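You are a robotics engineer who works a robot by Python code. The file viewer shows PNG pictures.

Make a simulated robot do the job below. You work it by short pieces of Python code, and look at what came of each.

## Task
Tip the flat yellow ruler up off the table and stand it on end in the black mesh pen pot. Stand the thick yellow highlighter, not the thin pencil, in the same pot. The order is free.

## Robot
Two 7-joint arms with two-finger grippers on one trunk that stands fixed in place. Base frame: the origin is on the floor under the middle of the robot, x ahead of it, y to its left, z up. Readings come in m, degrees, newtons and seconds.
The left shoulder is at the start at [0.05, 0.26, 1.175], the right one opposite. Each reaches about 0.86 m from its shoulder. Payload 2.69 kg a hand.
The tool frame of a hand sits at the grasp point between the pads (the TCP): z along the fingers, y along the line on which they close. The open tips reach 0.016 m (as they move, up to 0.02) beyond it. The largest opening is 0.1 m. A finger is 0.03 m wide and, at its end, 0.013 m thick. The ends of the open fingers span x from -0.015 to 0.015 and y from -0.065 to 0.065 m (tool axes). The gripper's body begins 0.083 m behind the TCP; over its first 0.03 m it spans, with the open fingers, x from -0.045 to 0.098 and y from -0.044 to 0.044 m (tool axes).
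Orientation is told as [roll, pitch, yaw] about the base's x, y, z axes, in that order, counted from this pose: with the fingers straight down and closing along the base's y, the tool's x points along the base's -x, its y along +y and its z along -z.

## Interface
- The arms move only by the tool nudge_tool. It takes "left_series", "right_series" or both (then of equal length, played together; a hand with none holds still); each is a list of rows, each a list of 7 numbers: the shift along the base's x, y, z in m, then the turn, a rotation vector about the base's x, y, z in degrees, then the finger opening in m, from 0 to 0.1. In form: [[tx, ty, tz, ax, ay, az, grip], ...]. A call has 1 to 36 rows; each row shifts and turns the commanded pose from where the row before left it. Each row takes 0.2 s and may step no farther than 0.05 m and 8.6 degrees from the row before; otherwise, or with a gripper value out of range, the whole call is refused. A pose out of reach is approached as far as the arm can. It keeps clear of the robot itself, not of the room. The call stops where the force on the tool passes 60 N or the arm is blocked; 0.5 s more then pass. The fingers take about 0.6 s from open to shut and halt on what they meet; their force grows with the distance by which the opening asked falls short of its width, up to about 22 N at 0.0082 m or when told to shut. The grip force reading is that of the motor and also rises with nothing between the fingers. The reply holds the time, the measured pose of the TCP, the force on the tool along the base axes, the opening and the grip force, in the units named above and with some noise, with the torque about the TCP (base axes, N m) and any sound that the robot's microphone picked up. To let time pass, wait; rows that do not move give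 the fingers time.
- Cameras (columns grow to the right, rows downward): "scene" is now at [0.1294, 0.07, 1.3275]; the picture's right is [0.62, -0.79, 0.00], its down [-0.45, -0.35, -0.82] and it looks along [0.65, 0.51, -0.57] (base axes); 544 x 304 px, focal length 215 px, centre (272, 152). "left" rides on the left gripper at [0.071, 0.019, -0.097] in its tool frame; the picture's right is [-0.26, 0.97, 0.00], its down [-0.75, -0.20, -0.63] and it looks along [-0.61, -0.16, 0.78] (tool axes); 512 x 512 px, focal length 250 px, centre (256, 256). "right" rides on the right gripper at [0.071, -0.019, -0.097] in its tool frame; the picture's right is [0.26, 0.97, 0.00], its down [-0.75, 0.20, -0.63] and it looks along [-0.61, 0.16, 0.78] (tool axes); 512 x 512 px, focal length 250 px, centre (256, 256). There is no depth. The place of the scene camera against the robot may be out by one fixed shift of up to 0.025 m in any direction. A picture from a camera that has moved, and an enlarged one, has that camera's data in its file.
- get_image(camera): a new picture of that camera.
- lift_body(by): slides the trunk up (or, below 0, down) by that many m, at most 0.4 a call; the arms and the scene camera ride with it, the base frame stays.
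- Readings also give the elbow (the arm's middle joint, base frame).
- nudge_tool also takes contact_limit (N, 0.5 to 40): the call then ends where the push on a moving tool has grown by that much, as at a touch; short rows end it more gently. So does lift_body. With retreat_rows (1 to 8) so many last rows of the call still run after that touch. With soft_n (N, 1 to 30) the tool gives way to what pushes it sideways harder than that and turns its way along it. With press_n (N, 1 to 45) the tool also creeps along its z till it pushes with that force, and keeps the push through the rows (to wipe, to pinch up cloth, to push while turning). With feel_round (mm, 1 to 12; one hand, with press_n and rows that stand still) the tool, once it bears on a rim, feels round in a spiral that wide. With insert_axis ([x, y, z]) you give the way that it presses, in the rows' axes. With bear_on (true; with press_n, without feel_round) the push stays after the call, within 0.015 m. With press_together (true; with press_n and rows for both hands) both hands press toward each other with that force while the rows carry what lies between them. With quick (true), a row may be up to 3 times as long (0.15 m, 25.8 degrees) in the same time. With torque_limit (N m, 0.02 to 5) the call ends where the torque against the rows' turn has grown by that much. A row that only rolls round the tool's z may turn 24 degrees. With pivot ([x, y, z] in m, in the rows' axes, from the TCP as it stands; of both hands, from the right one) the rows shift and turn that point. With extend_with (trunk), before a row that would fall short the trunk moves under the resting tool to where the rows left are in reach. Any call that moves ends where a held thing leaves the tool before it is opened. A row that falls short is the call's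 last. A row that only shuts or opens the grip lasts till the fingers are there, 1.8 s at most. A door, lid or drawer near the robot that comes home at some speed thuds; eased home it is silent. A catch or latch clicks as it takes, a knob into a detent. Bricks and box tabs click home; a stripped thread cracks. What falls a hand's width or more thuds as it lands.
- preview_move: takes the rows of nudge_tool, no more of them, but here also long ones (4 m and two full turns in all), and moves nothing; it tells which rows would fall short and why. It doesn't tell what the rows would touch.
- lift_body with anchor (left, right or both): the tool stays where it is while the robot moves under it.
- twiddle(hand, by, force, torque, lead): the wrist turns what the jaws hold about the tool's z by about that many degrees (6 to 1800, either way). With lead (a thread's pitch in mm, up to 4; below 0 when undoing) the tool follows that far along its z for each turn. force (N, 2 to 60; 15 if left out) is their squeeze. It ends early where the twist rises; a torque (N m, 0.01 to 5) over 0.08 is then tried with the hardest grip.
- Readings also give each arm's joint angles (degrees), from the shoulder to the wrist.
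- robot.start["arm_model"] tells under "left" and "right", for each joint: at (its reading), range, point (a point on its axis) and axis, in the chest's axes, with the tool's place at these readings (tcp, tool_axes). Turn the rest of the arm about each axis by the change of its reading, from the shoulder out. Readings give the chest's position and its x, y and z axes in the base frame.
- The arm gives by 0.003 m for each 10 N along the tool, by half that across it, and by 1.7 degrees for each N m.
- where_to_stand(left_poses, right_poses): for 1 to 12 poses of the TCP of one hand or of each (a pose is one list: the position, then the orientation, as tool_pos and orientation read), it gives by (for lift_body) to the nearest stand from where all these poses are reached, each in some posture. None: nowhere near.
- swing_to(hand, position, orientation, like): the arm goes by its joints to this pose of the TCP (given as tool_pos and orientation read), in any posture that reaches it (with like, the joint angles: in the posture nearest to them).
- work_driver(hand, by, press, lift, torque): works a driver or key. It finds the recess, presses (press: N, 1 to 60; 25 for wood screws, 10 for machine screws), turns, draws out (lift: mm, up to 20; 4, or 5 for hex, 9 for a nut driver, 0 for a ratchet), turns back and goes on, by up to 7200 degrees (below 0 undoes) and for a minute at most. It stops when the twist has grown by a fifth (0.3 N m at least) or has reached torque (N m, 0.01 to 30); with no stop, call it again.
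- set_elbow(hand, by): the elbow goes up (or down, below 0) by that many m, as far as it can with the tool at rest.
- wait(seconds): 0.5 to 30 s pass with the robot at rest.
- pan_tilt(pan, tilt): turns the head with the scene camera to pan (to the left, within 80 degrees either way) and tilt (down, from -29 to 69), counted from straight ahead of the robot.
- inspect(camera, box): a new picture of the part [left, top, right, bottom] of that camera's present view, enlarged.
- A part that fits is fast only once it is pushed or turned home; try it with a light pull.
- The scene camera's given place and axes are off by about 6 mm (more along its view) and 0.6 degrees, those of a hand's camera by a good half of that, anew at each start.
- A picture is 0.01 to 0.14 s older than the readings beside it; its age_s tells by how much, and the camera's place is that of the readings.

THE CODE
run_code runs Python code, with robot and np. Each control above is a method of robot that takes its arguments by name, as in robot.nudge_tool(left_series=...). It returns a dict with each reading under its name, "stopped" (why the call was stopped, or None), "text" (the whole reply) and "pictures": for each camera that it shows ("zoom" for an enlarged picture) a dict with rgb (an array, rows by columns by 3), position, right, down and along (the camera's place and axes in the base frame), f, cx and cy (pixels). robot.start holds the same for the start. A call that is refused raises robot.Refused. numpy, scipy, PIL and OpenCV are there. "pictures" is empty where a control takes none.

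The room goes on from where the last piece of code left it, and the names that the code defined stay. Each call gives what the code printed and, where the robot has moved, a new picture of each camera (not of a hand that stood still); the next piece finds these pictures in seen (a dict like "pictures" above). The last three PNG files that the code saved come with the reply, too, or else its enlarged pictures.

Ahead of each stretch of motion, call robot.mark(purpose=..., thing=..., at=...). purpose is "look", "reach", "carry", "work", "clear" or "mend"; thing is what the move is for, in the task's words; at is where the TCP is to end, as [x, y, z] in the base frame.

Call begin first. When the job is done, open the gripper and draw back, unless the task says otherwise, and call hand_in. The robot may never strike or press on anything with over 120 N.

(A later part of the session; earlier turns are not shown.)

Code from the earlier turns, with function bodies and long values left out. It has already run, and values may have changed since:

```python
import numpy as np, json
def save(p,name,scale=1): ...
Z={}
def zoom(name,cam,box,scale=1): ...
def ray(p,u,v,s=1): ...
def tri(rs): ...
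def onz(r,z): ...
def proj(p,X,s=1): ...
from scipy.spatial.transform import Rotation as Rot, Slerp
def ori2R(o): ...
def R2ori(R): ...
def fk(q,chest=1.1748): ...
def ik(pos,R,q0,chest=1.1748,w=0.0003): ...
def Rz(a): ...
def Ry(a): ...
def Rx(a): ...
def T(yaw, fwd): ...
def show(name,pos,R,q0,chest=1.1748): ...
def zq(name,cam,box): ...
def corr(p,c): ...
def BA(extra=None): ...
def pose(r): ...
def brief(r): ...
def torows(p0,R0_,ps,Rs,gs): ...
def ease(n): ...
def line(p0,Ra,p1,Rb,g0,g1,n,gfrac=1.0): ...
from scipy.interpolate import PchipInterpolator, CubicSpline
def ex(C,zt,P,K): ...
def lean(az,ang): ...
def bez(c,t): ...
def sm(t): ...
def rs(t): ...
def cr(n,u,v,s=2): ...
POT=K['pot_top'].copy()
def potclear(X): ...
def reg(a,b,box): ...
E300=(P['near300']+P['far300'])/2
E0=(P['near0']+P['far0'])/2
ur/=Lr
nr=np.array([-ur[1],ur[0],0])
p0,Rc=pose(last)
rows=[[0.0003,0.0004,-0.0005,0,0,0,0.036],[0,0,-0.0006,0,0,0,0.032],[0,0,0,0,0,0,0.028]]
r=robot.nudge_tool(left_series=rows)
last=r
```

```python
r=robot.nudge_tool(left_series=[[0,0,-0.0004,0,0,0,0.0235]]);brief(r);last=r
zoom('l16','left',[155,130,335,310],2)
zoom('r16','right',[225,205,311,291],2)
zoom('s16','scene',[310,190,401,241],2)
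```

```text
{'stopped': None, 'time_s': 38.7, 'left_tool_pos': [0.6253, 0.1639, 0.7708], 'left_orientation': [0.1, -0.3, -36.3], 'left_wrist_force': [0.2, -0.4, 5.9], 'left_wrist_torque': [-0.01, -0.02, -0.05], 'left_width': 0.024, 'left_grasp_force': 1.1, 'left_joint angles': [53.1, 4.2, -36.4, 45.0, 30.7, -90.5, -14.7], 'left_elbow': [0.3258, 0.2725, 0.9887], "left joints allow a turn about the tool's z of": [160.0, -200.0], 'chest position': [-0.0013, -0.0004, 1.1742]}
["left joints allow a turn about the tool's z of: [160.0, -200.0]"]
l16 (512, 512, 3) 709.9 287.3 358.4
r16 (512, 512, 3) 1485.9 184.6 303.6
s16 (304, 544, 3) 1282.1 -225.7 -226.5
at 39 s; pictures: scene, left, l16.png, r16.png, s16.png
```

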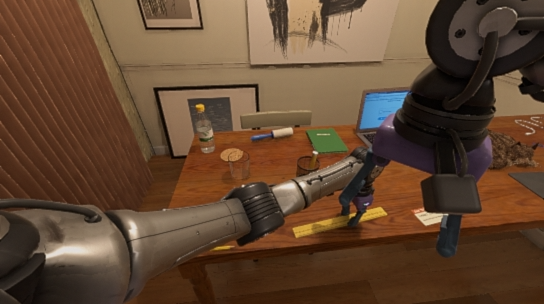

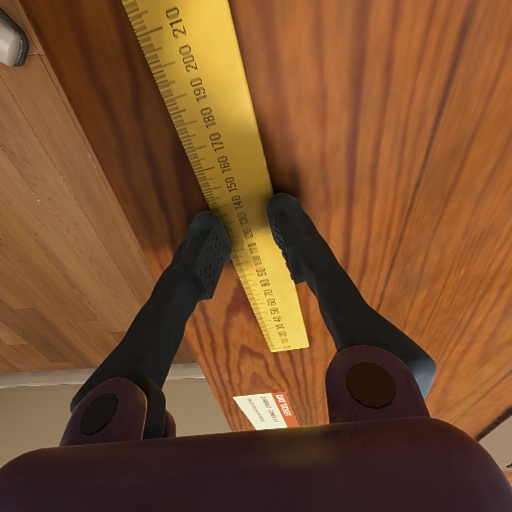

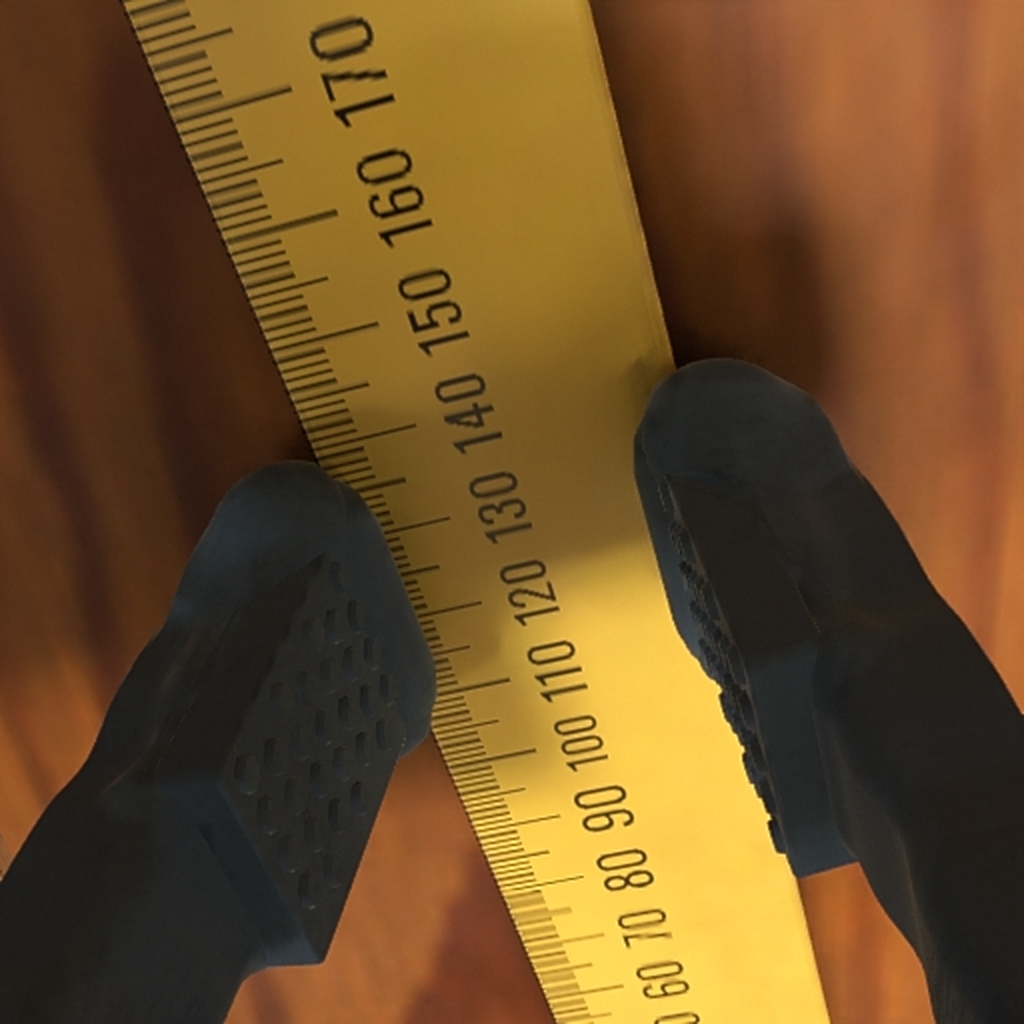

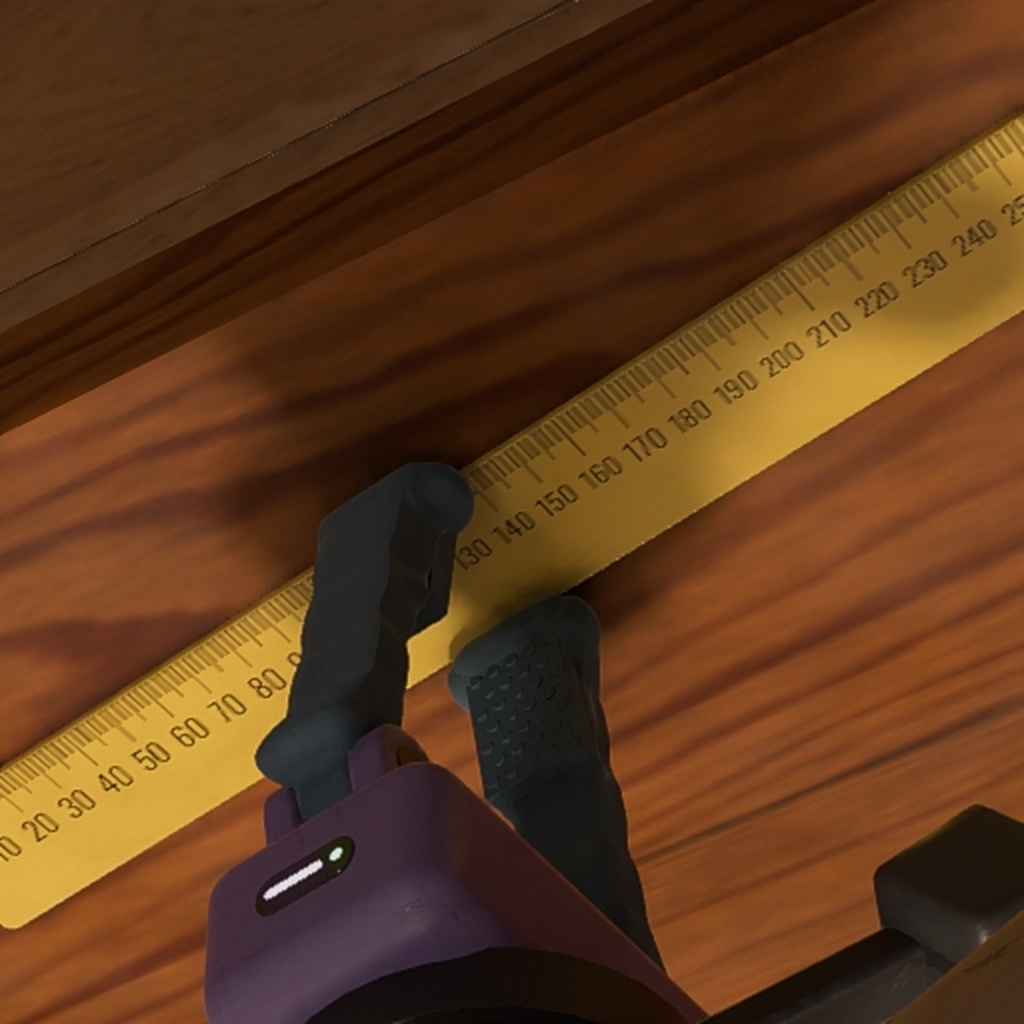

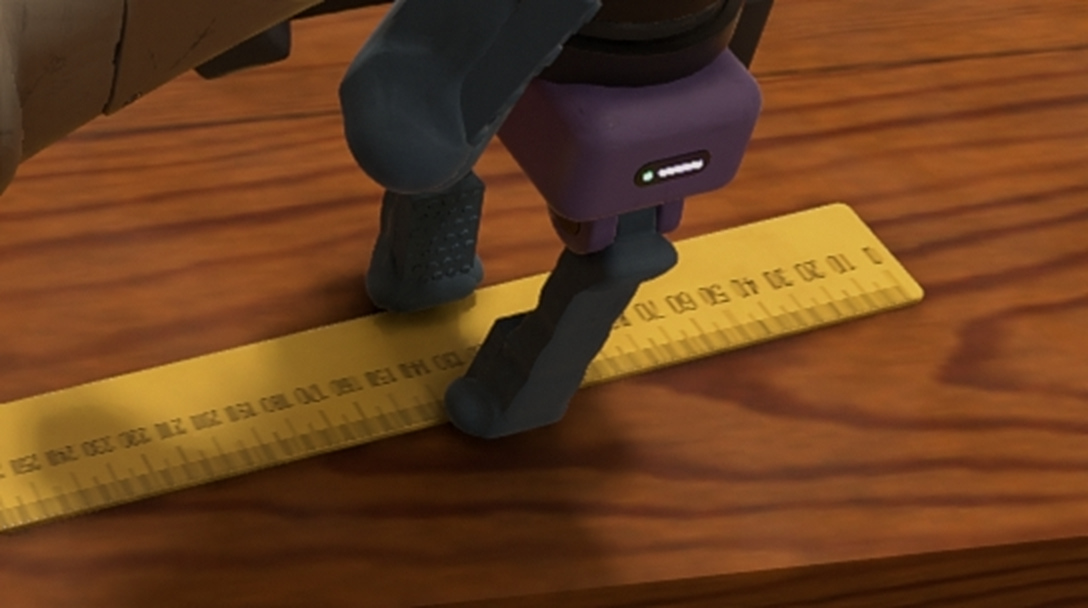

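```python
ep=np.array([onz(cr(*a),0.7505) for a in [('l13f',57,0,1),('l13',0,602),('l13',152,982),('l13f',213,393,1),('l_rul',270,2),('l_rul',105,415),('r_rul',918,1),('r_rul',1,456),('r16',0,434),('r16',868,0)]])
c=ep.mean(0);ed=np.linalg.svd(ep-c)[2][0];ed*=np.sign(ed[0]);m=np.array([-ed[1],ed[0],0]);m0=m@c
print(np.degrees(np.arctan2(ed[1],ed[0])),m0,ep@m-m0)
ins=lambda X:float(np.array(X)@m-m0)
print(ins(E300),ins(E0))
def TF(phi): # fingers level along phi, closing vertically, camera on the left
    z=np.array([np.cos(np.radians(phi)),np.sin(np.radians(phi)),0]);x=np.array([-z[1],z[0],0]);return np.array([x,np.cross(z,x),z]).T
def dirv(a): return np.array([np.cos(np.radians(a)),np.sin(np.radians(a)),0])
a2=-21.5;u2=dirv(a2);e2=E0-0.312*u2;print('end',e2,ins(e2),'com',ins(E0-0.156*u2))
for beta in (45,60):
    Rg=TF(a2+beta);cg=e2+0.024*u2;pg=cg-0.0125*Rg[:,2];pg[2]=0.752
    print(beta,'contact',ins(cg),'tip',ins(pg+Rg@[0.015,0,0.02]),'cam',ins(pg+Rg@[0.098,0,-0.083]))
    for q0 in ([10,10,-20,70,0,30,-90],[10,10,-20,70,-60,-40,-30],[10,10,-20,70,0,30,90]): q=show(' grasp',pg,Rg,q0)
    for psi in (-35,0,35):
        Rf=T(psi,beta)@Rz(180)
        for q0 in ([70,20,-20,70,0,-80,-170],[70,20,-20,70,-160,80,0]):
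            show(' top %d'%psi,[0.67,0.355,1.16],Rf,q0)
```

```text
-45.95830052073249 0.49321312713041465 [ 0.001   0.0012  0.0007 -0.0054 -0.0024  0.0019 -0.0021  0.0035  0.0026
 -0.0009]
0.03853132937978676 0.09318403312348289
end [0.4434 0.1992 0.7538] -0.03599359808339342 com 0.02859521752004468
45 contact -0.026056857221326002 tip -0.013770394369839789 cam -0.08109756547747526
 grasp [ -18.  -22.   -3.   87.   34.   34. -142.] 0.0 elbow [-0.0266  0.1353  0.8784] wrist [0.2663 0.1036 0.752 ]
 grasp [ -6.   9. -40.  87. -93. -65.  15.] 0.0 elbow [0.032  0.3008 0.8473] wrist [0.2663 0.1037 0.752 ]
 grasp [ -8.   7. -36.  87. -97. -61.  16.] 0.0 elbow [0.0206 0.2867 0.8466] wrist [0.2663 0.1037 0.752 ]
 top -35 [ 108.   58.  -95.   87.   90.  -54. -171.] 0.0512 elbow [0.234  0.5285 1.2324] wrist [0.5163 0.3899 1.2946]
 top -35 [  67.   27.   -5.   73. -129.  100.  -26.] 0.0 elbow [0.3277 0.4103 1.077 ] wrist [0.5513 0.4382 1.305 ]
 top 0 [  63.   25.  -12.   86.   28. -100. -171.] 0.0 elbow [0.3271 0.3957 1.0561] wrist [0.525  0.355  1.3049]
 top 0 [  63.   25.  -11.   86. -153.  100.    9.] 0.0 elbow [0.3277 0.3939 1.0555] wrist [0.5251 0.355  1.305 ]
 top 35 [  66.   13.  -14.   82.   -7. -108. -149.] 0.0 elbow [0.3522 0.3292 1.0602] wrist [0.5512 0.2718 1.3049]
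 top 35 [  73.   27.  -35.   82. -163.  107.   48.] 0.0 elbow [0.3398 0.4012 1.1017] wrist [0.5513 0.2719 1.305 ]
60 contact -0.026056857221326002 tip -0.017143358334855807 cam -0.11164663067546765
 grasp [ -11.  -22.   -9.   78.   51.   55. -157.] 0.0 elbow [0.0089 0.1334 0.8722] wrist [0.2956 0.055  0.752 ]
 grasp [ -2.  -0. -38.  78. -94. -77.  14.] 0.0 elbow [0.0557 0.2466 0.8446] wrist [0.2955 0.0551 0.752 ]
 grasp [ -3.  -1. -37.  78. -96. -76.  14.] 0.0 elbow [0.0514 0.241  0.8448] wrist [0.2955 0.0551 0.752 ]
 top -35 [ 112.   63. -105.   93.   90.  -32. -171.] 0.0436 elbow [0.2058 0.5462 1.2305] wrist [0.4955 0.4109 1.2537]
 top -35 [  57.   27.    3.   81. -124.   89.  -28.] 0.0 elbow [0.307  0.4107 1.0317] wrist [0.5246 0.4569 1.2625]
 top 0 [  53.   25.   -7.   97.   24.  -86. -171.] 0.0 elbow [0.301  0.3969 1.0088] wrist [0.4924 0.355  1.2624]
 top 0 [  53.   25.   -7.   97. -156.   86.    9.] 0.0 elbow [0.3004 0.399  1.0097] wrist [0.4925 0.355  1.2625]
 top 35 [  58.   15.  -16.   91.  -14.  -98. -147.] 0.0 elbow [0.3319 0.3379 1.0207] wrist [0.5245 0.2532 1.2624]
 top 35 [  75.   37.  -52.   91. -163.   97.   61.] 0.0 elbow [0.3162 0.4464 1.1143] wrist [0.5246 0.2532 1.2625]
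at 39 s; pictures: none, as the robot has not moved
```

```python
p0,Rc=pose(last)
pt=E0-0.217*ur
robot.mark(purpose='reach',thing='flat yellow ruler',at=[pt[0],pt[1],0.77])
d=pt-p0;d[2]=0
fr=np.diff(np.r_[0,ease(5)]);dz=[0.002,0,0,-0.001,-0.003]
rows=[[0,0,0.004,0,0,0,0.03],[0,0,0.004,0,0,0.3,0.036]]+[[d[0]*f,d[1]*f,z,0,0,0,0.036] for f,z in zip(fr,dz)]
r=robot.nudge_tool(left_series=rows);brief(r)
r=robot.nudge_tool(left_series=[[0,0,-0.001,0,0,0,0.036]]*9,contact_limit=3);brief(r);last=r
zoom('l17','left',[155,130,335,310],2)
```

```text
{'stopped': None, 'time_s': 40.6, 'left_tool_pos': [0.557, 0.2118, 0.7754], 'left_orientation': [0.3, -0.2, -35.7], 'left_wrist_force': [-0.4, 0.0, 0.8], 'left_wrist_torque': [-0.03, 0.0, -0.01], 'left_width': 0.036, 'left_grasp_force': 0.0, 'left_joint angles': [39.4, 16.2, -33.6, 73.6, 32.5, -100.4, -9.7], 'left_elbow': [0.2664, 0.3421, 0.9342], "left joints allow a turn about the tool's z of": [180.0, -160.0], 'chest position': [-0.0008, -0.0002, 1.1742]}
["left joints allow a turn about the tool's z of: [180.0, -160.0]"]
{'stopped': "stopped in row 8 (left hand): the force on the tool changed by as much as was asked; the commanded pose now lies on the row's line, as far along as the tool got", 'time_s': 42.6, 'left_tool_pos': [0.557, 0.2119, 0.7696], 'left_orientation': [0.2, -0.1, -35.8], 'left_wrist_force': [0.0, 0.4, 0.6], 'left_wrist_torque': [0.01, -0.01, -0.02], 'left_width': 0.036, 'left_grasp_force': 0.1, 'left_joint angles': [39.3, 16.0, -33.8, 72.8, 32.4, -99.6, -10.0], 'left_elbow': [0.2681, 0.3375, 0.9364], "left joints allow a turn about the tool's z of": [180.0, -160.0], 'chest position': [-0.0009, -0.0002, 1.1742]}
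["left joints allow a turn about the tool's z of: [180.0, -160.0]", "stopped in row 8 (left hand): the force on the tool changed by as much as was asked; the commanded pose now lies on the row's line, as far along as the tool got"]
l17 (512, 512, 3) 709.9 287.3 358.4
at 43 s; pictures: scene, left, l17.png
```

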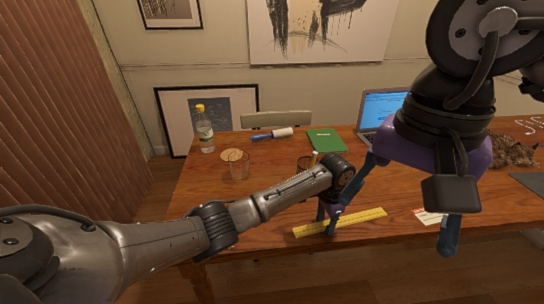

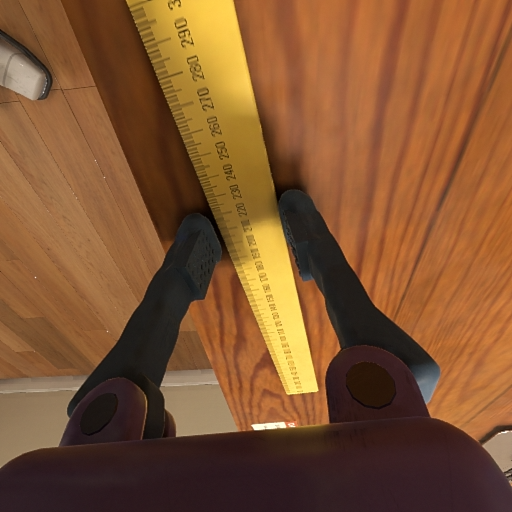

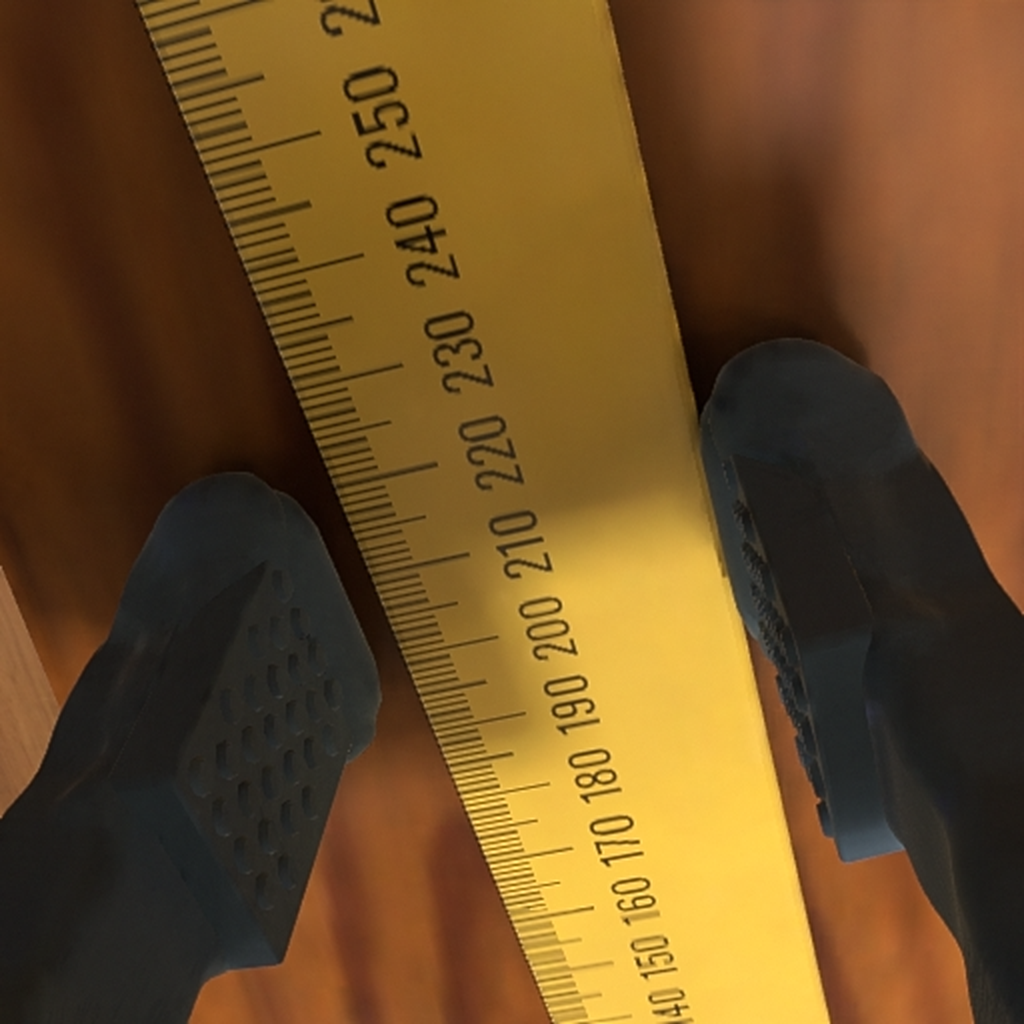

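```python
p0,Rc=pose(last)
n=10;s=ease(n);ang=13.6
piv=np.array([E0[0],E0[1],p0[2]])
ps=[piv+Rz(ang*k)@(p0-piv-0.002*nr*min(1,(i+1)/2))-[0,0,0.0003] for i,k in enumerate(s)];Rs=[Rz(ang*k)@Rc for k in s]
rows=torows(p0,Rc,ps,Rs,[0.036]*n)
pv=robot.preview_move(left_series=rows)['text'];print(pv,ps[-1],ins(ps[-1]))
if pv.startswith('every'):
    robot.mark(purpose='work',thing='flat yellow ruler',at=ps[-1].tolist())
    r=robot.nudge_tool(left_series=rows);brief(r);last=r
    zoom('r18','right',[205,160,345,300],2)
    zoom('s18','scene',[270,185,410,265],2)
    save(r['pictures']['left'],'l18.png',2);Z['l18']=r['pictures']['left']
```

```text
every row is in reach [0.5313 0.1649 0.7693] 0.003382870964790119
{'stopped': None, 'time_s': 44.9, 'left_tool_pos': [0.5325, 0.1664, 0.77], 'left_orientation': [0.5, 0.0, -22.0], 'left_wrist_force': [-0.1, 0.9, 2.7], 'left_wrist_torque': [0.1, -0.03, 0.01], 'left_width': 0.036, 'left_grasp_force': 0.1, 'left_joint angles': [35.6, 11.2, -33.2, 78.1, 27.2, -103.3, 7.8], 'left_elbow': [0.2541, 0.311, 0.9176], "left joints allow a turn about the tool's z of": [200.0, -110.0], 'chest position': [-0.001, -0.0002, 1.1742]}
["left joints allow a turn about the tool's z of: [200.0, -110.0]"]
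r18 (512, 512, 3) 912.7 186.5 351.1
s18 (304, 544, 3) 817.4 13.6 -125.4
Traceback (most recent call last):
  File "code36", line 13, in <module>
    save(r['pictures']['left'],'l18.png',2);Z['l18']=r['pictures']['left']
         ~~~~~~~~~~~~~^^^^^^^^
KeyError: 'left'
at 45 s; pictures: scene, left, r18.png, s18.png
```

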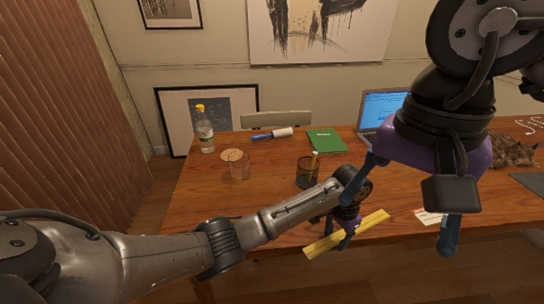

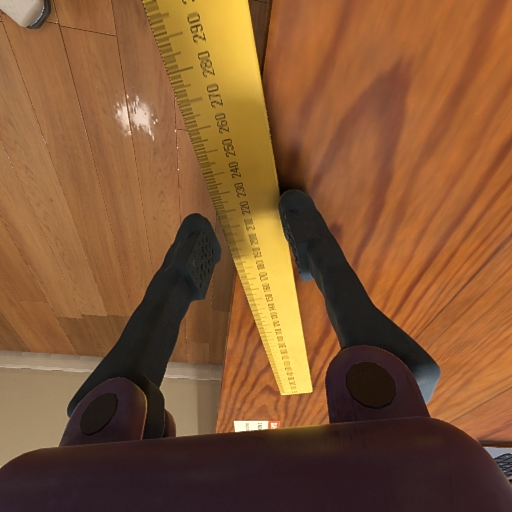

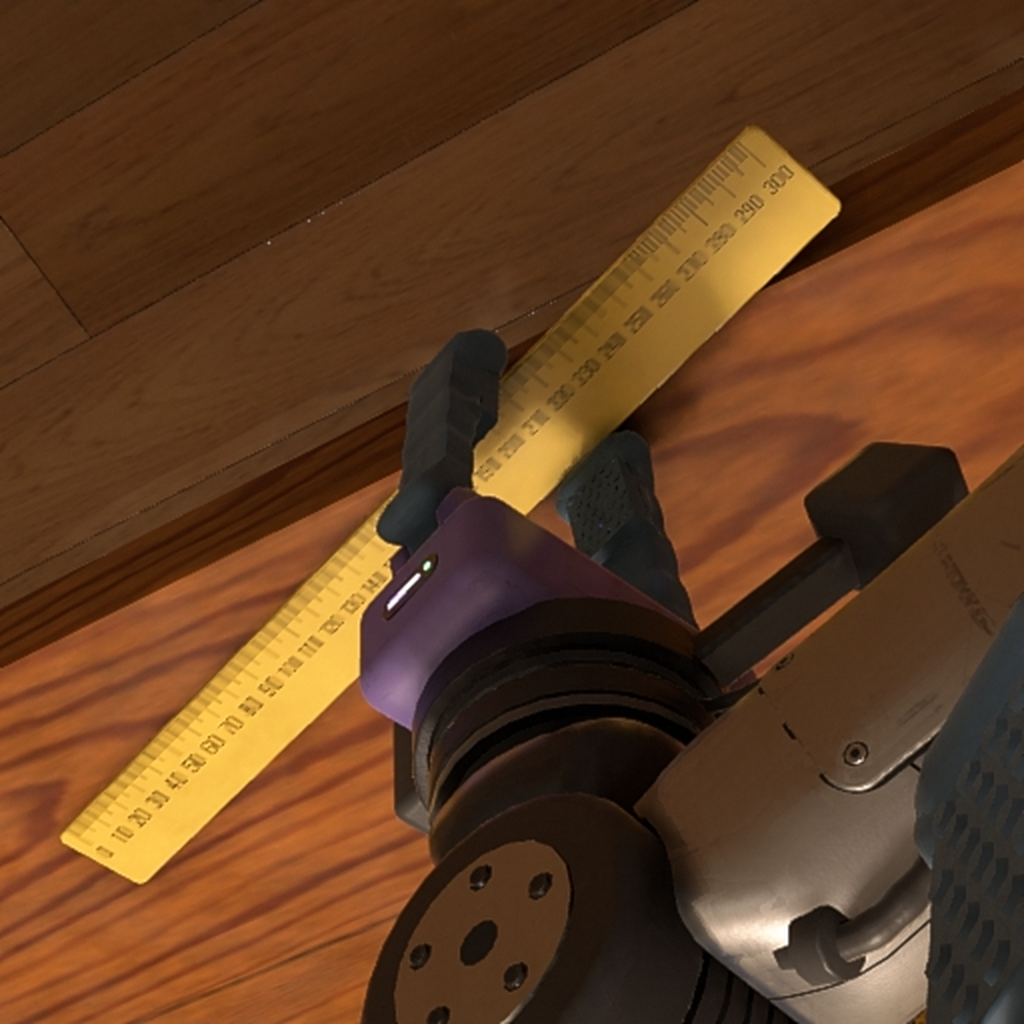

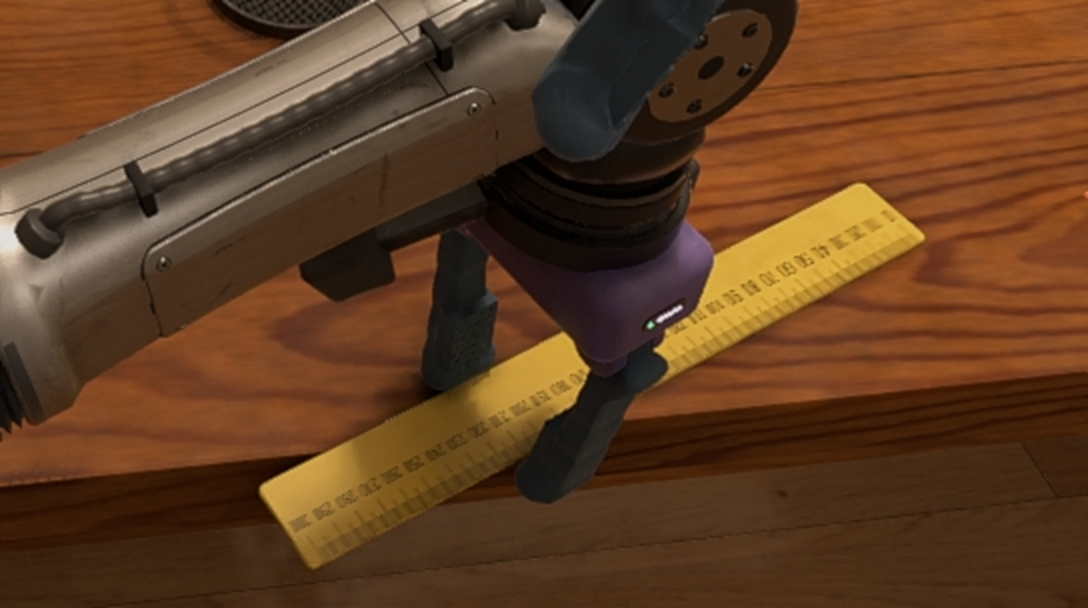

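```python
Z['l18']=seen['left']
cs={k:[onz(cr(*a),0.7528) for a in v] for k,v in {'n3':[('r18',751,123),('s18',313,572)],'f3':[('r18',845,207),('s18',257,489)],'n0':[('r18',58,837),('s18',927,237)],'f0':[('r18',142,886),('s18',863,181)]}.items()}
for k,v in cs.items(): print(k,v,ins(v[0]))
print('edge',[round(ins(onz(cr(*a),0.7502)),4) for a in [('l18',272,0,1),('l18',262,78,1),('l18',236,272,1),('l18',218,425,1),('r18',1023,157),('r18',765,284),('r18',0,668),('s18',0,490),('s18',1087,372)]])
A3=np.mean(cs['n3']+cs['f3'],0);A0=np.mean(cs['n0']+cs['f0'],0);u2=A0-A3;print(np.linalg.norm(u2));u2/=np.linalg.norm(u2);a2=np.degrees(np.arctan2(u2[1],u2[0]));n2=dirv(a2+90)
print(A3,A0,a2,ins(A3),ins((A3+A0)/2))
beta=50
Rg=TF(a2+beta);cg=A3+0.026*u2+0.001*n2;pg=cg-0.0125*Rg[:,2];pg[2]=0.7515
print(pg,'contact',ins(cg),'tip',ins(pg+Rg@[0.015,0,0.02]))
pp=pg-0.045*Rg[:,2]
p0,Rc=pose(last)
n=19;s=ease(n);tt=np.arange(1,n+1)/n;sl=Slerp([0,1],Rot.from_matrix([Rc,Rg]))
k=np.clip((tt-0.08)/0.84,0,1);Rs=sl(0.5*k+0.5*sm(k)).as_matrix()
ps=[bez([p0,p0+[0,0,0.055],pp+[0.03,-0.05,0.085],pp-0.045*Rg[:,2]+[0,0,0.005],pp],k) for k in s]
rowsA=torows(p0,Rc,ps,Rs,[0.045]*8+[0.04]*(n-8))
pts_=[[x,y,0.02] for x in(-0.015,0.015) for y in(-0.036,-0.02,0.02,0.036)]+[[0.098,y,-0.083] for y in(-0.01,0.044)]+[[-0.045,y,-0.083] for y in(-0.044,0.044)]
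def rulclear(X):
    d=X-A3;return np.linalg.norm([max(-d@u2,d@u2-0.312,0),max(abs(d@n2)-0.017,0),d[2]])
def tabclear(X): return np.hypot(max(-ins(X),0),max(X[2]-0.75,0))
q=np.array(last['left_joint angles'])
for i in range(0,n,2):
    q,e=ik(ps[i],Rs[i],q);print(i,ps[i],np.round(q),round(e,4),round(min(rulclear(ps[i]+Rs[i]@X) for X in pts_),3),round(min(tabclear(ps[i]+Rs[i]@X) for X in pts_),3),fk(q)[2][5])
print(np.max(np.linalg.norm(np.array(rowsA)[:,3:6],axis=1)))
print(robot.preview_move(left_series=rowsA+[[*(pg-pp),0,0,0,0.04]])['text'])
qg=q
```

```text
n3 [array([0.4376, 0.1913, 0.7528]), array([0.4377, 0.1906, 0.7528])] -0.04562289758607285
f3 [array([0.4519, 0.223 , 0.7528]), array([0.4517, 0.2222, 0.7528])] -0.013287264278072697
n0 [array([0.7222, 0.062 , 0.7528]), array([0.7238, 0.0622, 0.7528])] 0.06907784866610955
f0 [array([0.7374, 0.093 , 0.7528]), array([0.7382, 0.0921, 0.7528])] 0.1015672434120829
edge [-0.001, -0.0005, 0.0011, 0.0088, -0.0027, -0.0018, 0.0037, -0.0041, 0.0049]
0.3136359048843713
[0.4447 0.2068 0.7528] [0.7304 0.0773 0.7528] -24.380415800210795 -0.02975628907919342 0.02791596650718442
[0.4576 0.1916 0.7515] contact -0.019264463775874707 tip -0.007408579013739036
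0 [0.5322 0.1663 0.7751] [  36.   11.  -33.   79.   27. -104.    8.] 0.0 0.003 0.005 [0.5315 0.1646 0.98  ]
2 [0.5279 0.1642 0.789 ] [  35.   12.  -36.   84.   24. -105.    9.] 0.0 0.015 0.021 [0.5138 0.149  0.993 ]
4 [0.5146 0.1591 0.8027] [  34.   14.  -42.   92.   17. -107.   11.] 0.0 0.026 0.036 [0.4744 0.1195 0.9998]
6 [0.4913 0.1522 0.8098] [  32.   16.  -51.  100.    6. -109.   14.] 0.0 0.035 0.051 [0.4183 0.0869 0.9899]
8 [0.4617 0.1473 0.8066] [  31.   18.  -63.  106.   -7. -110.   16.] 0.0 0.037 0.062 [0.3542 0.0604 0.958 ]
10 [0.4333 0.1472 0.7939] [  29.   20.  -75.  107.  -22. -111.   19.] 0.0 0.035 0.069 [0.2947 0.0474 0.9073]
12 [0.4135 0.1522 0.7769] [  28.   21.  -86.  103.  -36. -111.   22.] 0.0 0.031 0.072 [0.2513 0.0495 0.8488]
14 [0.4063 0.1601 0.7623] [  28.   22.  -94.   96.  -45. -111.   24.] 0.0 0.03 0.069 [0.2295 0.0621 0.796 ]
16 [0.4098 0.1675 0.754 ] [  29.   22.  -98.   90.  -51. -110.   25.] 0.0 0.026 0.059 [0.2259 0.0772 0.759 ]
18 [0.417  0.1721 0.7515] [  29.   22.  -98.   89.  -52. -109.   26.] 0.0 0.021 0.05 [0.2321 0.0835 0.7515]
7.596580677365396
every row is in reach
at 45 s; pictures: scene
```

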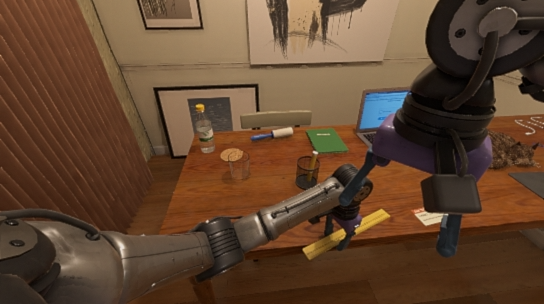

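```python
cg=A3+0.022*u2;pg=cg-0.0125*Rg[:,2];pg[2]=0.7515;pp=pg-0.045*Rg[:,2]
n=19;s=ease(n);tt=np.arange(1,n+1)/n
k=np.clip((tt-0.08)/0.84,0,1);RsA=sl(0.5*k+0.5*sm(k)).as_matrix()
psA=[bez([p0,p0+[0,0,0.055],pp+[0.03,-0.04,0.08],pp-0.04*Rg[:,2]+[0,0,0.005],pp],k) for k in s]
rowsA=torows(p0,Rc,psA,RsA,[0.045]*8+[0.04]*(n-8))
def rv(ax,a): return Rot.from_rotvec(np.array(ax)*np.radians(a)).as_matrix()
def carry(pg,Rg,r_bot,psi,b1,n=34):
    tt=np.arange(1,n+1)/n
    sig=(a2+90)-psi
    th=PchipInterpolator([0,0.06,0.3,0.6,0.85,1],[0,3,33,69,87,90])(tt)
    sg=PchipInterpolator([0,0.08,0.3,0.6,0.9,1],[0,0,0.24*sig,0.65*sig,0.97*sig,sig])(tt)
    b0=pg+Rg@r_bot
    fz=PchipInterpolator([0,0.08,0.3,0.65,0.85,1],[0,0.001,0.012,b1[2]-b0[2],b1[2]-b0[2]+0.012,b1[2]-b0[2]])(tt)
    fx=PchipInterpolator([0,0.25,0.45,0.65,0.85,1],[0,0,0.15,0.52,0.92,1])(tt)
    Rs=[rv(n2,a)@rv(u2,b)@Rg for a,b in zip(th,sg)]
    bs=[np.r_[(b0+(b1-b0)*f)[:2],b0[2]+z] for f,z in zip(fx,fz)]
    return [b-R@r_bot for b,R in zip(bs,Rs)],Rs,bs
r_bot=Rg.T@(np.r_[A0[:2],0.7515]-pg)
for psi in (-35,-45):
    b1=np.r_[POT[:2],0.89]+0.018*dirv(psi-90)
    psC,RsC,bs=carry(pg,Rg,r_bot,psi,b1)
    q=np.array([5,15,-55,85,-80,-75,18.])
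    for i in range(0,34,3):
        q,e=ik(psC[i],RsC[i],q);print(i,psC[i],bs[i],np.round(q),round(e,4),fk(q)[2][5])
    rc=torows(pg,Rg,psC,RsC,[0]*34);print(np.max(np.linalg.norm(np.array(rc)[:,3:6],axis=1)),np.max(np.linalg.norm(np.array(rc)[:,:3],axis=1)),RsC[-1][:,2])
    Rl=lean(psi-90,7)@RsC[-1];pl_=np.r_[b1[:2],0.754]-Rl@r_bot
    allp=psA[::2]+[pg]+psC[1::2]+[pl_,pl_-0.08*Rl[:,2]];allR=list(RsA[::2])+[Rg]+RsC[1::2]+[Rl,Rl]
    print(psi,robot.preview_move(left_series=torows(p0,Rc,allp,allR,[0.03]*len(allp)))['text'])
```

```text
0 [0.4536 0.1923 0.7582] [0.7304 0.0773 0.7517] [  3.  17. -54.  89. -80. -78.  13.] 0.0 [0.2687 0.1037 0.761 ]
3 [0.4563 0.191  0.7962] [0.7304 0.0773 0.7534] [  2.  19. -53.  99. -73. -78.  -3.] 0.0 [0.2723 0.1021 0.8118]
6 [0.4695 0.1853 0.8578] [0.7304 0.0773 0.757 ] [  6.  20. -53. 108. -67. -80. -29.] 0.0 [0.2837 0.1002 0.8748]
9 [0.4936 0.1775 0.9198] [0.7299 0.0801 0.763 ] [ 14.  23. -53. 116. -57. -81. -54.] 0.0 [0.3023 0.1061 0.9373]
12 [0.5218 0.1821 0.9861] [0.7264 0.0979 0.7838] [ 24.  27. -52. 123. -41. -83. -77.] 0.0 [0.3251 0.1301 1.0113]
15 [0.5564 0.191  1.0649] [0.7216 0.1233 0.824 ] [ 38.  32. -47. 126. -15. -84. -98.] 0.0 [0.3571 0.1656 1.1055]
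18 [0.5895 0.2154 1.1335] [0.7136 0.1644 0.8654] [  52.   39.  -40.  123.   13.  -81. -117.] 0.0 [0.3941 0.2183 1.1953]
21 [0.6164 0.2489 1.174 ] [0.7044 0.2124 0.8897] [  60.   43.  -35.  113.   36.  -76. -137.] 0.0 [0.4313 0.2775 1.2572]
24 [0.6409 0.2874 1.1915] [0.6943 0.2645 0.8974] [  65.   45.  -32.  100.   56.  -75. -161.] 0.0 [0.4731 0.3413 1.2962]
27 [0.6579 0.324  1.2   ] [0.6853 0.3111 0.9017] [ 105.   59.  -86.   89.   90.  -53. -171.] 0.0102 [0.5031 0.388  1.3187]
30 [0.6673 0.3391 1.1991] [0.6814 0.3312 0.8997] [ 107.   58.  -89.   87.   90.  -53. -171.] 0.0368 [0.5078 0.3893 1.32  ]
33 [0.6719 0.3454 1.1897] [0.6798 0.3399 0.89  ] [ 107.   58.  -91.   87.   90.  -52. -171.] 0.0478 [0.5107 0.3899 1.3118]
6.02100985076917 0.029135500851623232 [ 0.6275 -0.4394 -0.6428]
-35 left hand would fall short: row 19, 20, 21, 22, 23, 24, 25, 26, 27, 28, 29, 30 (row 19: the arm would meet the other arm; short by 0.056 m and 11.0 degrees; another posture of the arm reaches the last pose; with extend_with the robot looks for a place from which the rows are in reach)
0 [0.4536 0.1923 0.7582] [0.7304 0.0773 0.7517] [  3.  17. -54.  89. -80. -78.  13.] 0.0 [0.2687 0.1037 0.761 ]
3 [0.4563 0.191  0.7962] [0.7304 0.0773 0.7534] [  3.  19. -53.  99. -73. -78.  -3.] 0.0 [0.2722 0.1021 0.8115]
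6 [0.4694 0.1853 0.8576] [0.7304 0.0773 0.757 ] [  6.  21. -53. 108. -68. -80. -29.] 0.0 [0.283  0.1012 0.8719]
9 [0.4935 0.1778 0.9195] [0.7299 0.0801 0.763 ] [ 13.  24. -54. 116. -59. -80. -54.] 0.0 [0.3004 0.11   0.9321]
12 [0.5214 0.1827 0.9857] [0.7263 0.0981 0.7838] [ 24.  29. -52. 123. -41. -80. -77.] 0.0 [0.3223 0.1381 1.0054]
15 [0.5559 0.1921 1.0646] [0.7211 0.1236 0.824 ] [ 39.  37. -48. 127. -13. -79. -98.] 0.0 [0.3545 0.1786 1.1004]
18 [0.5887 0.2171 1.1333] [0.7128 0.1651 0.8654] [  53.   44.  -42.  123.   18.  -73. -119.] 0.0 [0.3932 0.236  1.192 ]
21 [0.6154 0.2511 1.1739] [0.7031 0.2134 0.8897] [  61.   49.  -38.  113.   45.  -68. -143.] 0.0 [0.4335 0.2987 1.2556]
24 [0.6397 0.2901 1.1915] [0.6926 0.266  0.8974] [  67.   49.  -34.   97.   66.  -70. -171.] 0.0 [0.48  0.365 1.296]
27 [0.6565 0.3271 1.2   ] [0.6832 0.3129 0.9017] [ 107.   60.  -90.   92.   90.  -50. -171.] 0.0398 [0.4942 0.3841 1.3131]
30 [0.666  0.3424 1.1991] [0.6791 0.3332 0.8997] [ 109.   59.  -92.   91.   90.  -50. -171.] 0.0682 [0.4984 0.3854 1.3137]
33 [0.6706 0.3487 1.1897] [0.6774 0.3419 0.89  ] [ 110.   59.  -95.   91.   90.  -49. -171.] 0.08 [0.501  0.3857 1.3049]
6.328368424293842 0.02913749767269431 [ 0.5417 -0.5417 -0.6428]
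-45 left hand would fall short: row 19, 20, 21, 22, 23, 24, 25, 26, 27, 28, 29, 30 (row 19: the arm would meet the other arm; short by 0.044 m and 9.0 degrees; another posture of the arm reaches the last pose; with extend_with the robot looks for a place from which the rows are in reach)
at 45 s; pictures: scene
```

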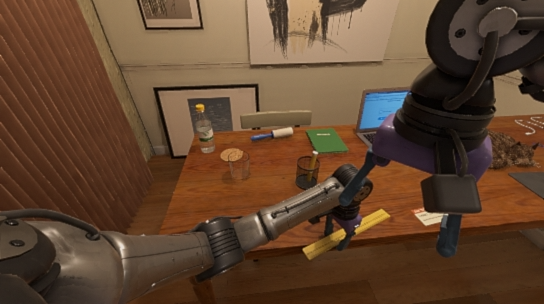

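```python
def carry(pg,Rg,r_bot,psi,b1,n=32,thf=87):
    tt=np.arange(1,n+1)/n
    yw=psi-(a2+90)
    th=PchipInterpolator([0,0.06,0.35,0.6,0.85,1],[0,2.5,36,66,83,thf])(tt)
    ya=PchipInterpolator([0,0.09,0.3,0.45,0.6,1],[0,0,0.6*yw,0.93*yw,yw,yw])(tt)
    b0=pg+Rg@r_bot;H=b1[2]-b0[2]
    fz=PchipInterpolator([0,0.08,0.35,0.72,0.86,1],[0,0.002,0.012,H,H+0.015,H])(tt)
    fx=PchipInterpolator([0,0.2,0.45,0.68,0.87,1],[0,0,0.24,0.6,0.93,1])(tt)
    Rs=[Rz(b)@rv(n2,a)@Rg for a,b in zip(th,ya)]
    bs=[np.r_[(b0+(b1-b0)*f)[:2],b0[2]+z] for f,z in zip(fx,fz)]
    return [b-R@r_bot for b,R in zip(bs,Rs)],Rs,bs
for psi in (30,):
    b1=np.r_[POT[:2],0.89]+0.018*dirv(psi+90)
    psC,RsC,bs=carry(pg,Rg,r_bot,psi,b1)
    q=np.array([5,15,-55,85,-80,-75,18.])
    for i in range(1,32,3):
        q,e=ik(psC[i],RsC[i],q);print(i,psC[i],bs[i],np.round(q),round(e,4),fk(q)[2][5],round(min(potclear(psC[i]+(bs[i]-psC[i])*f) for f in np.linspace(0,1,15)),3))
    rc=torows(pg,Rg,psC,RsC,[0]*34);print(np.max(np.linalg.norm(np.array(rc)[:,3:6],axis=1)),np.max(np.linalg.norm(np.array(rc)[:,:3],axis=1)),RsC[-1][:,2])
    Rl=lean(psi+90,4)@RsC[-1];pl_=np.r_[b1[:2],0.754]-Rl@r_bot
    allp=psA[::2]+[pg]+psC[1::2]+[pl_,pl_-0.08*Rl[:,2]];allR=list(RsA[::2])+[Rg]+RsC[1::2]+[Rl,Rl]
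    print(psi,robot.preview_move(left_series=torows(p0,Rc,allp,allR,[0.03]*len(allp)))['text'])
```

```text
1 [0.4538 0.1922 0.7668] [0.7304 0.0773 0.753 ] [  2.  18. -54.  91. -78. -78.   9.] 0.0 [0.2691 0.1035 0.7729] 0.2
4 [0.4665 0.2077 0.8127] [0.7304 0.0773 0.7556] [  3.  24. -51. 105. -66. -75.  -8.] 0.0 [0.2784 0.1304 0.8378] 0.19
7 [0.5126 0.2524 0.8756] [0.7297 0.0818 0.7585] [ 12.  40. -48. 118. -37. -68. -28.] 0.0 [0.3186 0.2106 0.927 ] 0.149
10 [0.5601 0.2889 0.9361] [0.7252 0.108  0.7631] [ 27.  52. -46. 120.  -7. -63. -48.] 0.0 [0.3707 0.2699 1.0121] 0.11
13 [0.6004 0.3092 1.0017] [0.7193 0.1432 0.7823] [ 43.  55. -46. 116.  18. -64. -71.] 0.0 [0.4197 0.2992 1.0981] 0.101
16 [0.626  0.309  1.0777] [0.713  0.1807 0.821 ] [ 59.  50. -47. 110.  31. -78. -90.] 0.0 [0.4561 0.2875 1.1905] 0.107
19 [0.6413 0.3178 1.1406] [0.7054 0.226  0.8625] [  71.   45.  -49.  102.   36.  -88. -102.] 0.0 [0.4808 0.2817 1.2629] 0.088
22 [0.6518 0.3336 1.1801] [0.6973 0.2739 0.8898] [  79.   42.  -51.   95.   38.  -94. -111.] 0.0 [0.4994 0.2834 1.3077] 0.058
25 [0.6575 0.362  1.1989] [0.6882 0.3279 0.9026] [  83.   43.  -52.   90.   38.  -95. -118.] 0.0 [0.5116 0.3006 1.3291] 0.054
28 [0.6616 0.3761 1.2019] [0.6832 0.3579 0.9034] [  84.   43.  -53.   87.   38.  -96. -122.] 0.0 [0.5198 0.3076 1.3331] 0.055
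31 [0.665  0.379  1.1893] [0.6811 0.3702 0.89  ] [  84.   43.  -54.   87.   37.  -95. -123.] 0.0 [0.5255 0.3065 1.3208] 0.042
5.935420158509323 0.03192516755168958 [ 0.6802  0.3539 -0.6419]
30 every row is in reach
at 45 s; pictures: scene
```

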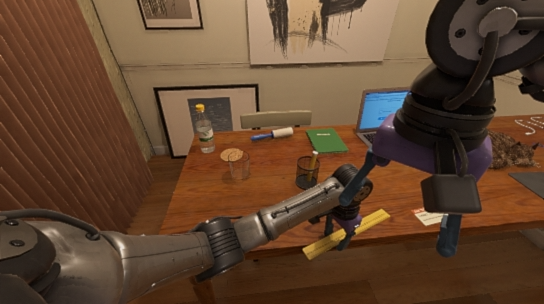

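```python
pv=robot.preview_move(left_series=rowsA)['text'];print(pv)
if pv.startswith('every'):
    robot.mark(purpose='reach',thing='flat yellow ruler',at=pg.tolist())
    r=robot.nudge_tool(left_series=rowsA);brief(r);last=r
    zoom('l19','left',[130,90,370,330],2)
    zoom('r19','right',[205,130,365,290],2)
```

```text
every row is in reach
{'stopped': None, 'time_s': 49.0, 'left_tool_pos': [0.4127, 0.1715, 0.7519], 'left_orientation': [89.4, 0.3, -64.1], 'left_wrist_force': [-0.3, -0.2, -0.4], 'left_wrist_torque': [-0.02, -0.03, 0.03], 'left_width': 0.0394, 'left_grasp_force': 0.0, 'left_joint angles': [15.8, 22.1, -80.5, 89.4, -66.0, -99.0, 18.8], 'left_elbow': [0.1375, 0.3661, 0.877], "left joints allow a turn about the tool's z of": [200.0, -40.0], 'chest position': [-0.0008, -0.0002, 1.1737]}
["left joints allow a turn about the tool's z of: [200.0, -40.0]"]
l19 (512, 512, 3) 532.4 268.8 354.1
r19 (512, 512, 3) 798.7 163.2 403.2
at 49 s; pictures: scene, left, l19.png, r19.png
```

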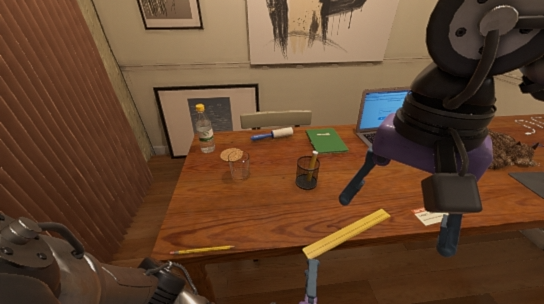

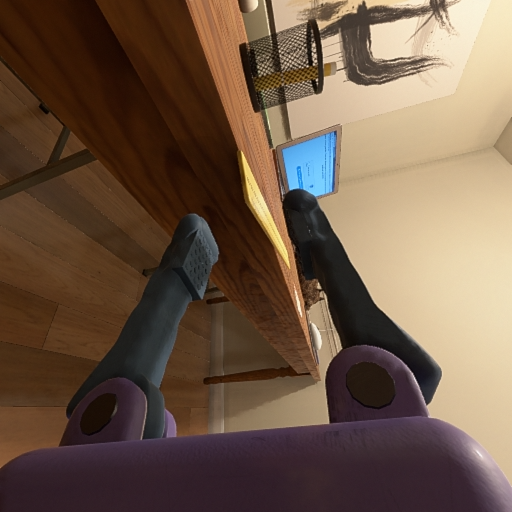

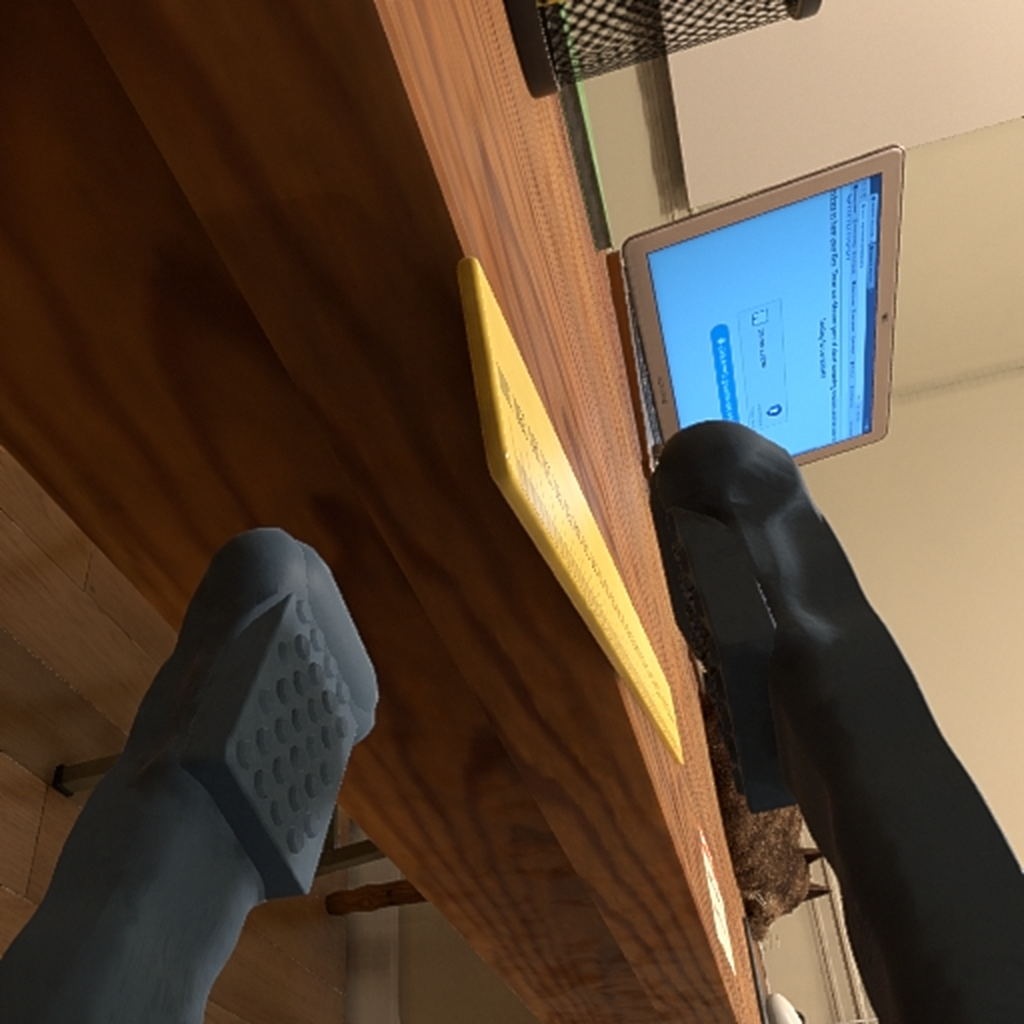

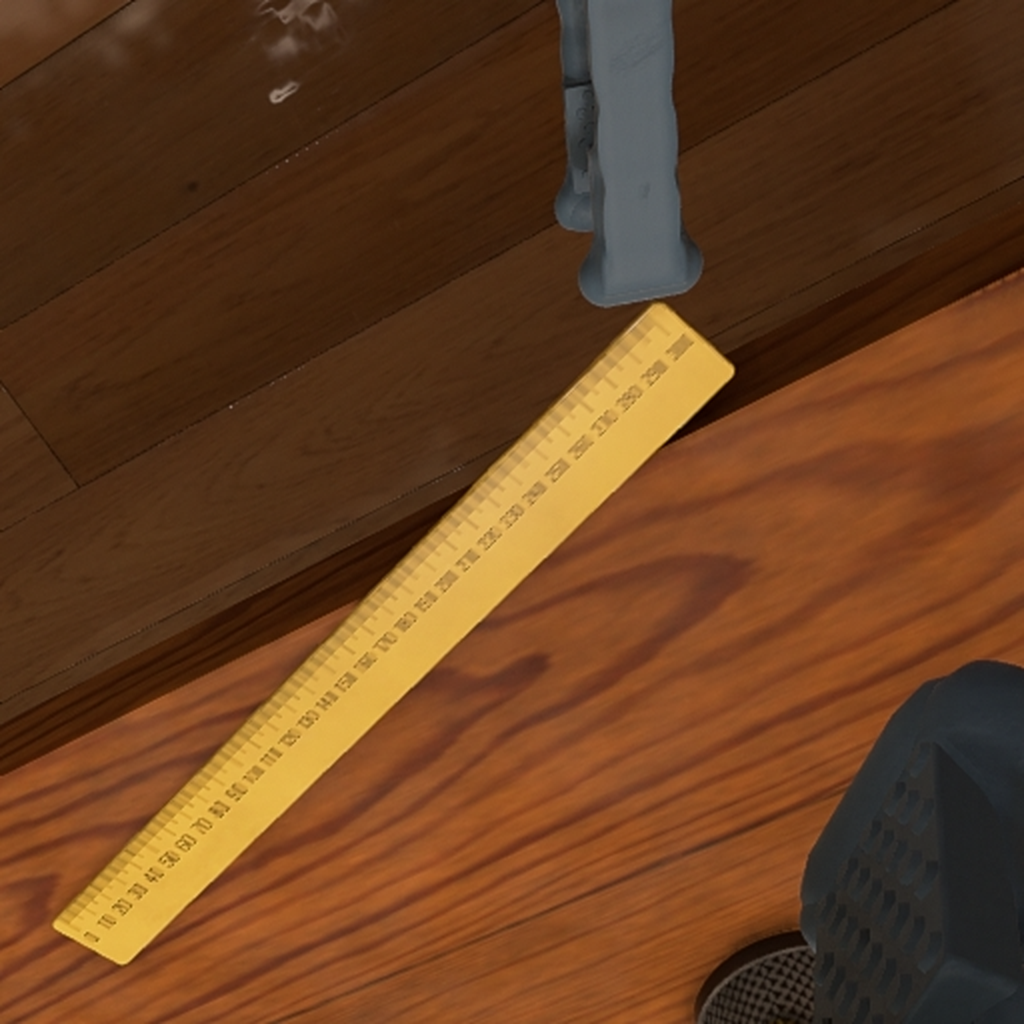

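```python
p0,Rc=pose(last)
c1=tri([cr('l19',467,258),cr('r19',736,371)]);c2=tri([cr('l19',497,468),cr('r19',661,303)]);print(c1,c2)
zr=(c1[0][2]+c2[0][2])/2;print(zr)
print('tip seen',Rc.T@(onz(cr('r19',645,301),p0[2]+0.027)-p0))
if abs(zr-0.7515)<0.002:
    pg[2]=zr+0.0003
    rows=line(p0,Rc,pg,Rg,0.04,0.025,6)+[[0,0,0,0,0,0,0.015],[0,0,0,0,0,0,0.008],[0,0,0,0,0,0,0.0]]
    robot.mark(purpose='reach',thing='flat yellow ruler',at=pg.tolist())
    r=robot.nudge_tool(left_series=rows);brief(r);last=r
    zoom('l20','left',[130,110,370,350],2)
    zoom('r20','right',[205,130,365,290],2)
```

```text
(array([0.4518, 0.2215, 0.7529]), [0.0002, 0.0002]) (array([0.4386, 0.1924, 0.7525]), [0.0004, 0.0004])
0.7527382343097256
tip seen [0.0002 0.0272 0.0198]
{'stopped': None, 'time_s': 51.7, 'left_tool_pos': [0.4542, 0.1925, 0.7513], 'left_orientation': [90.1, -0.1, -64.5], 'left_wrist_force': [-0.1, 0.3, 0.8], 'left_mean force': [0.02, 0.28, -0.04], 'left_wrist_torque': [-0.03, 0.01, -0.01], 'left_width': 0.0028, 'left_grasp_force': 19.2, 'left_joint angles': [18.7, 23.6, -77.9, 86.6, -63.8, -93.9, 20.9], 'left_elbow': [0.1523, 0.3748, 0.8804], "left joints allow a turn about the tool's z of": [210.0, -150.0], 'chest position': [-0.0008, -0.0002, 1.1737]}
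["left joints allow a turn about the tool's z of: [210.0, -150.0]"]
l20 (512, 512, 3) 532.4 268.8 311.5
r20 (512, 512, 3) 798.7 163.2 403.2
at 52 s; pictures: scene, left, l20.png, r20.png
```

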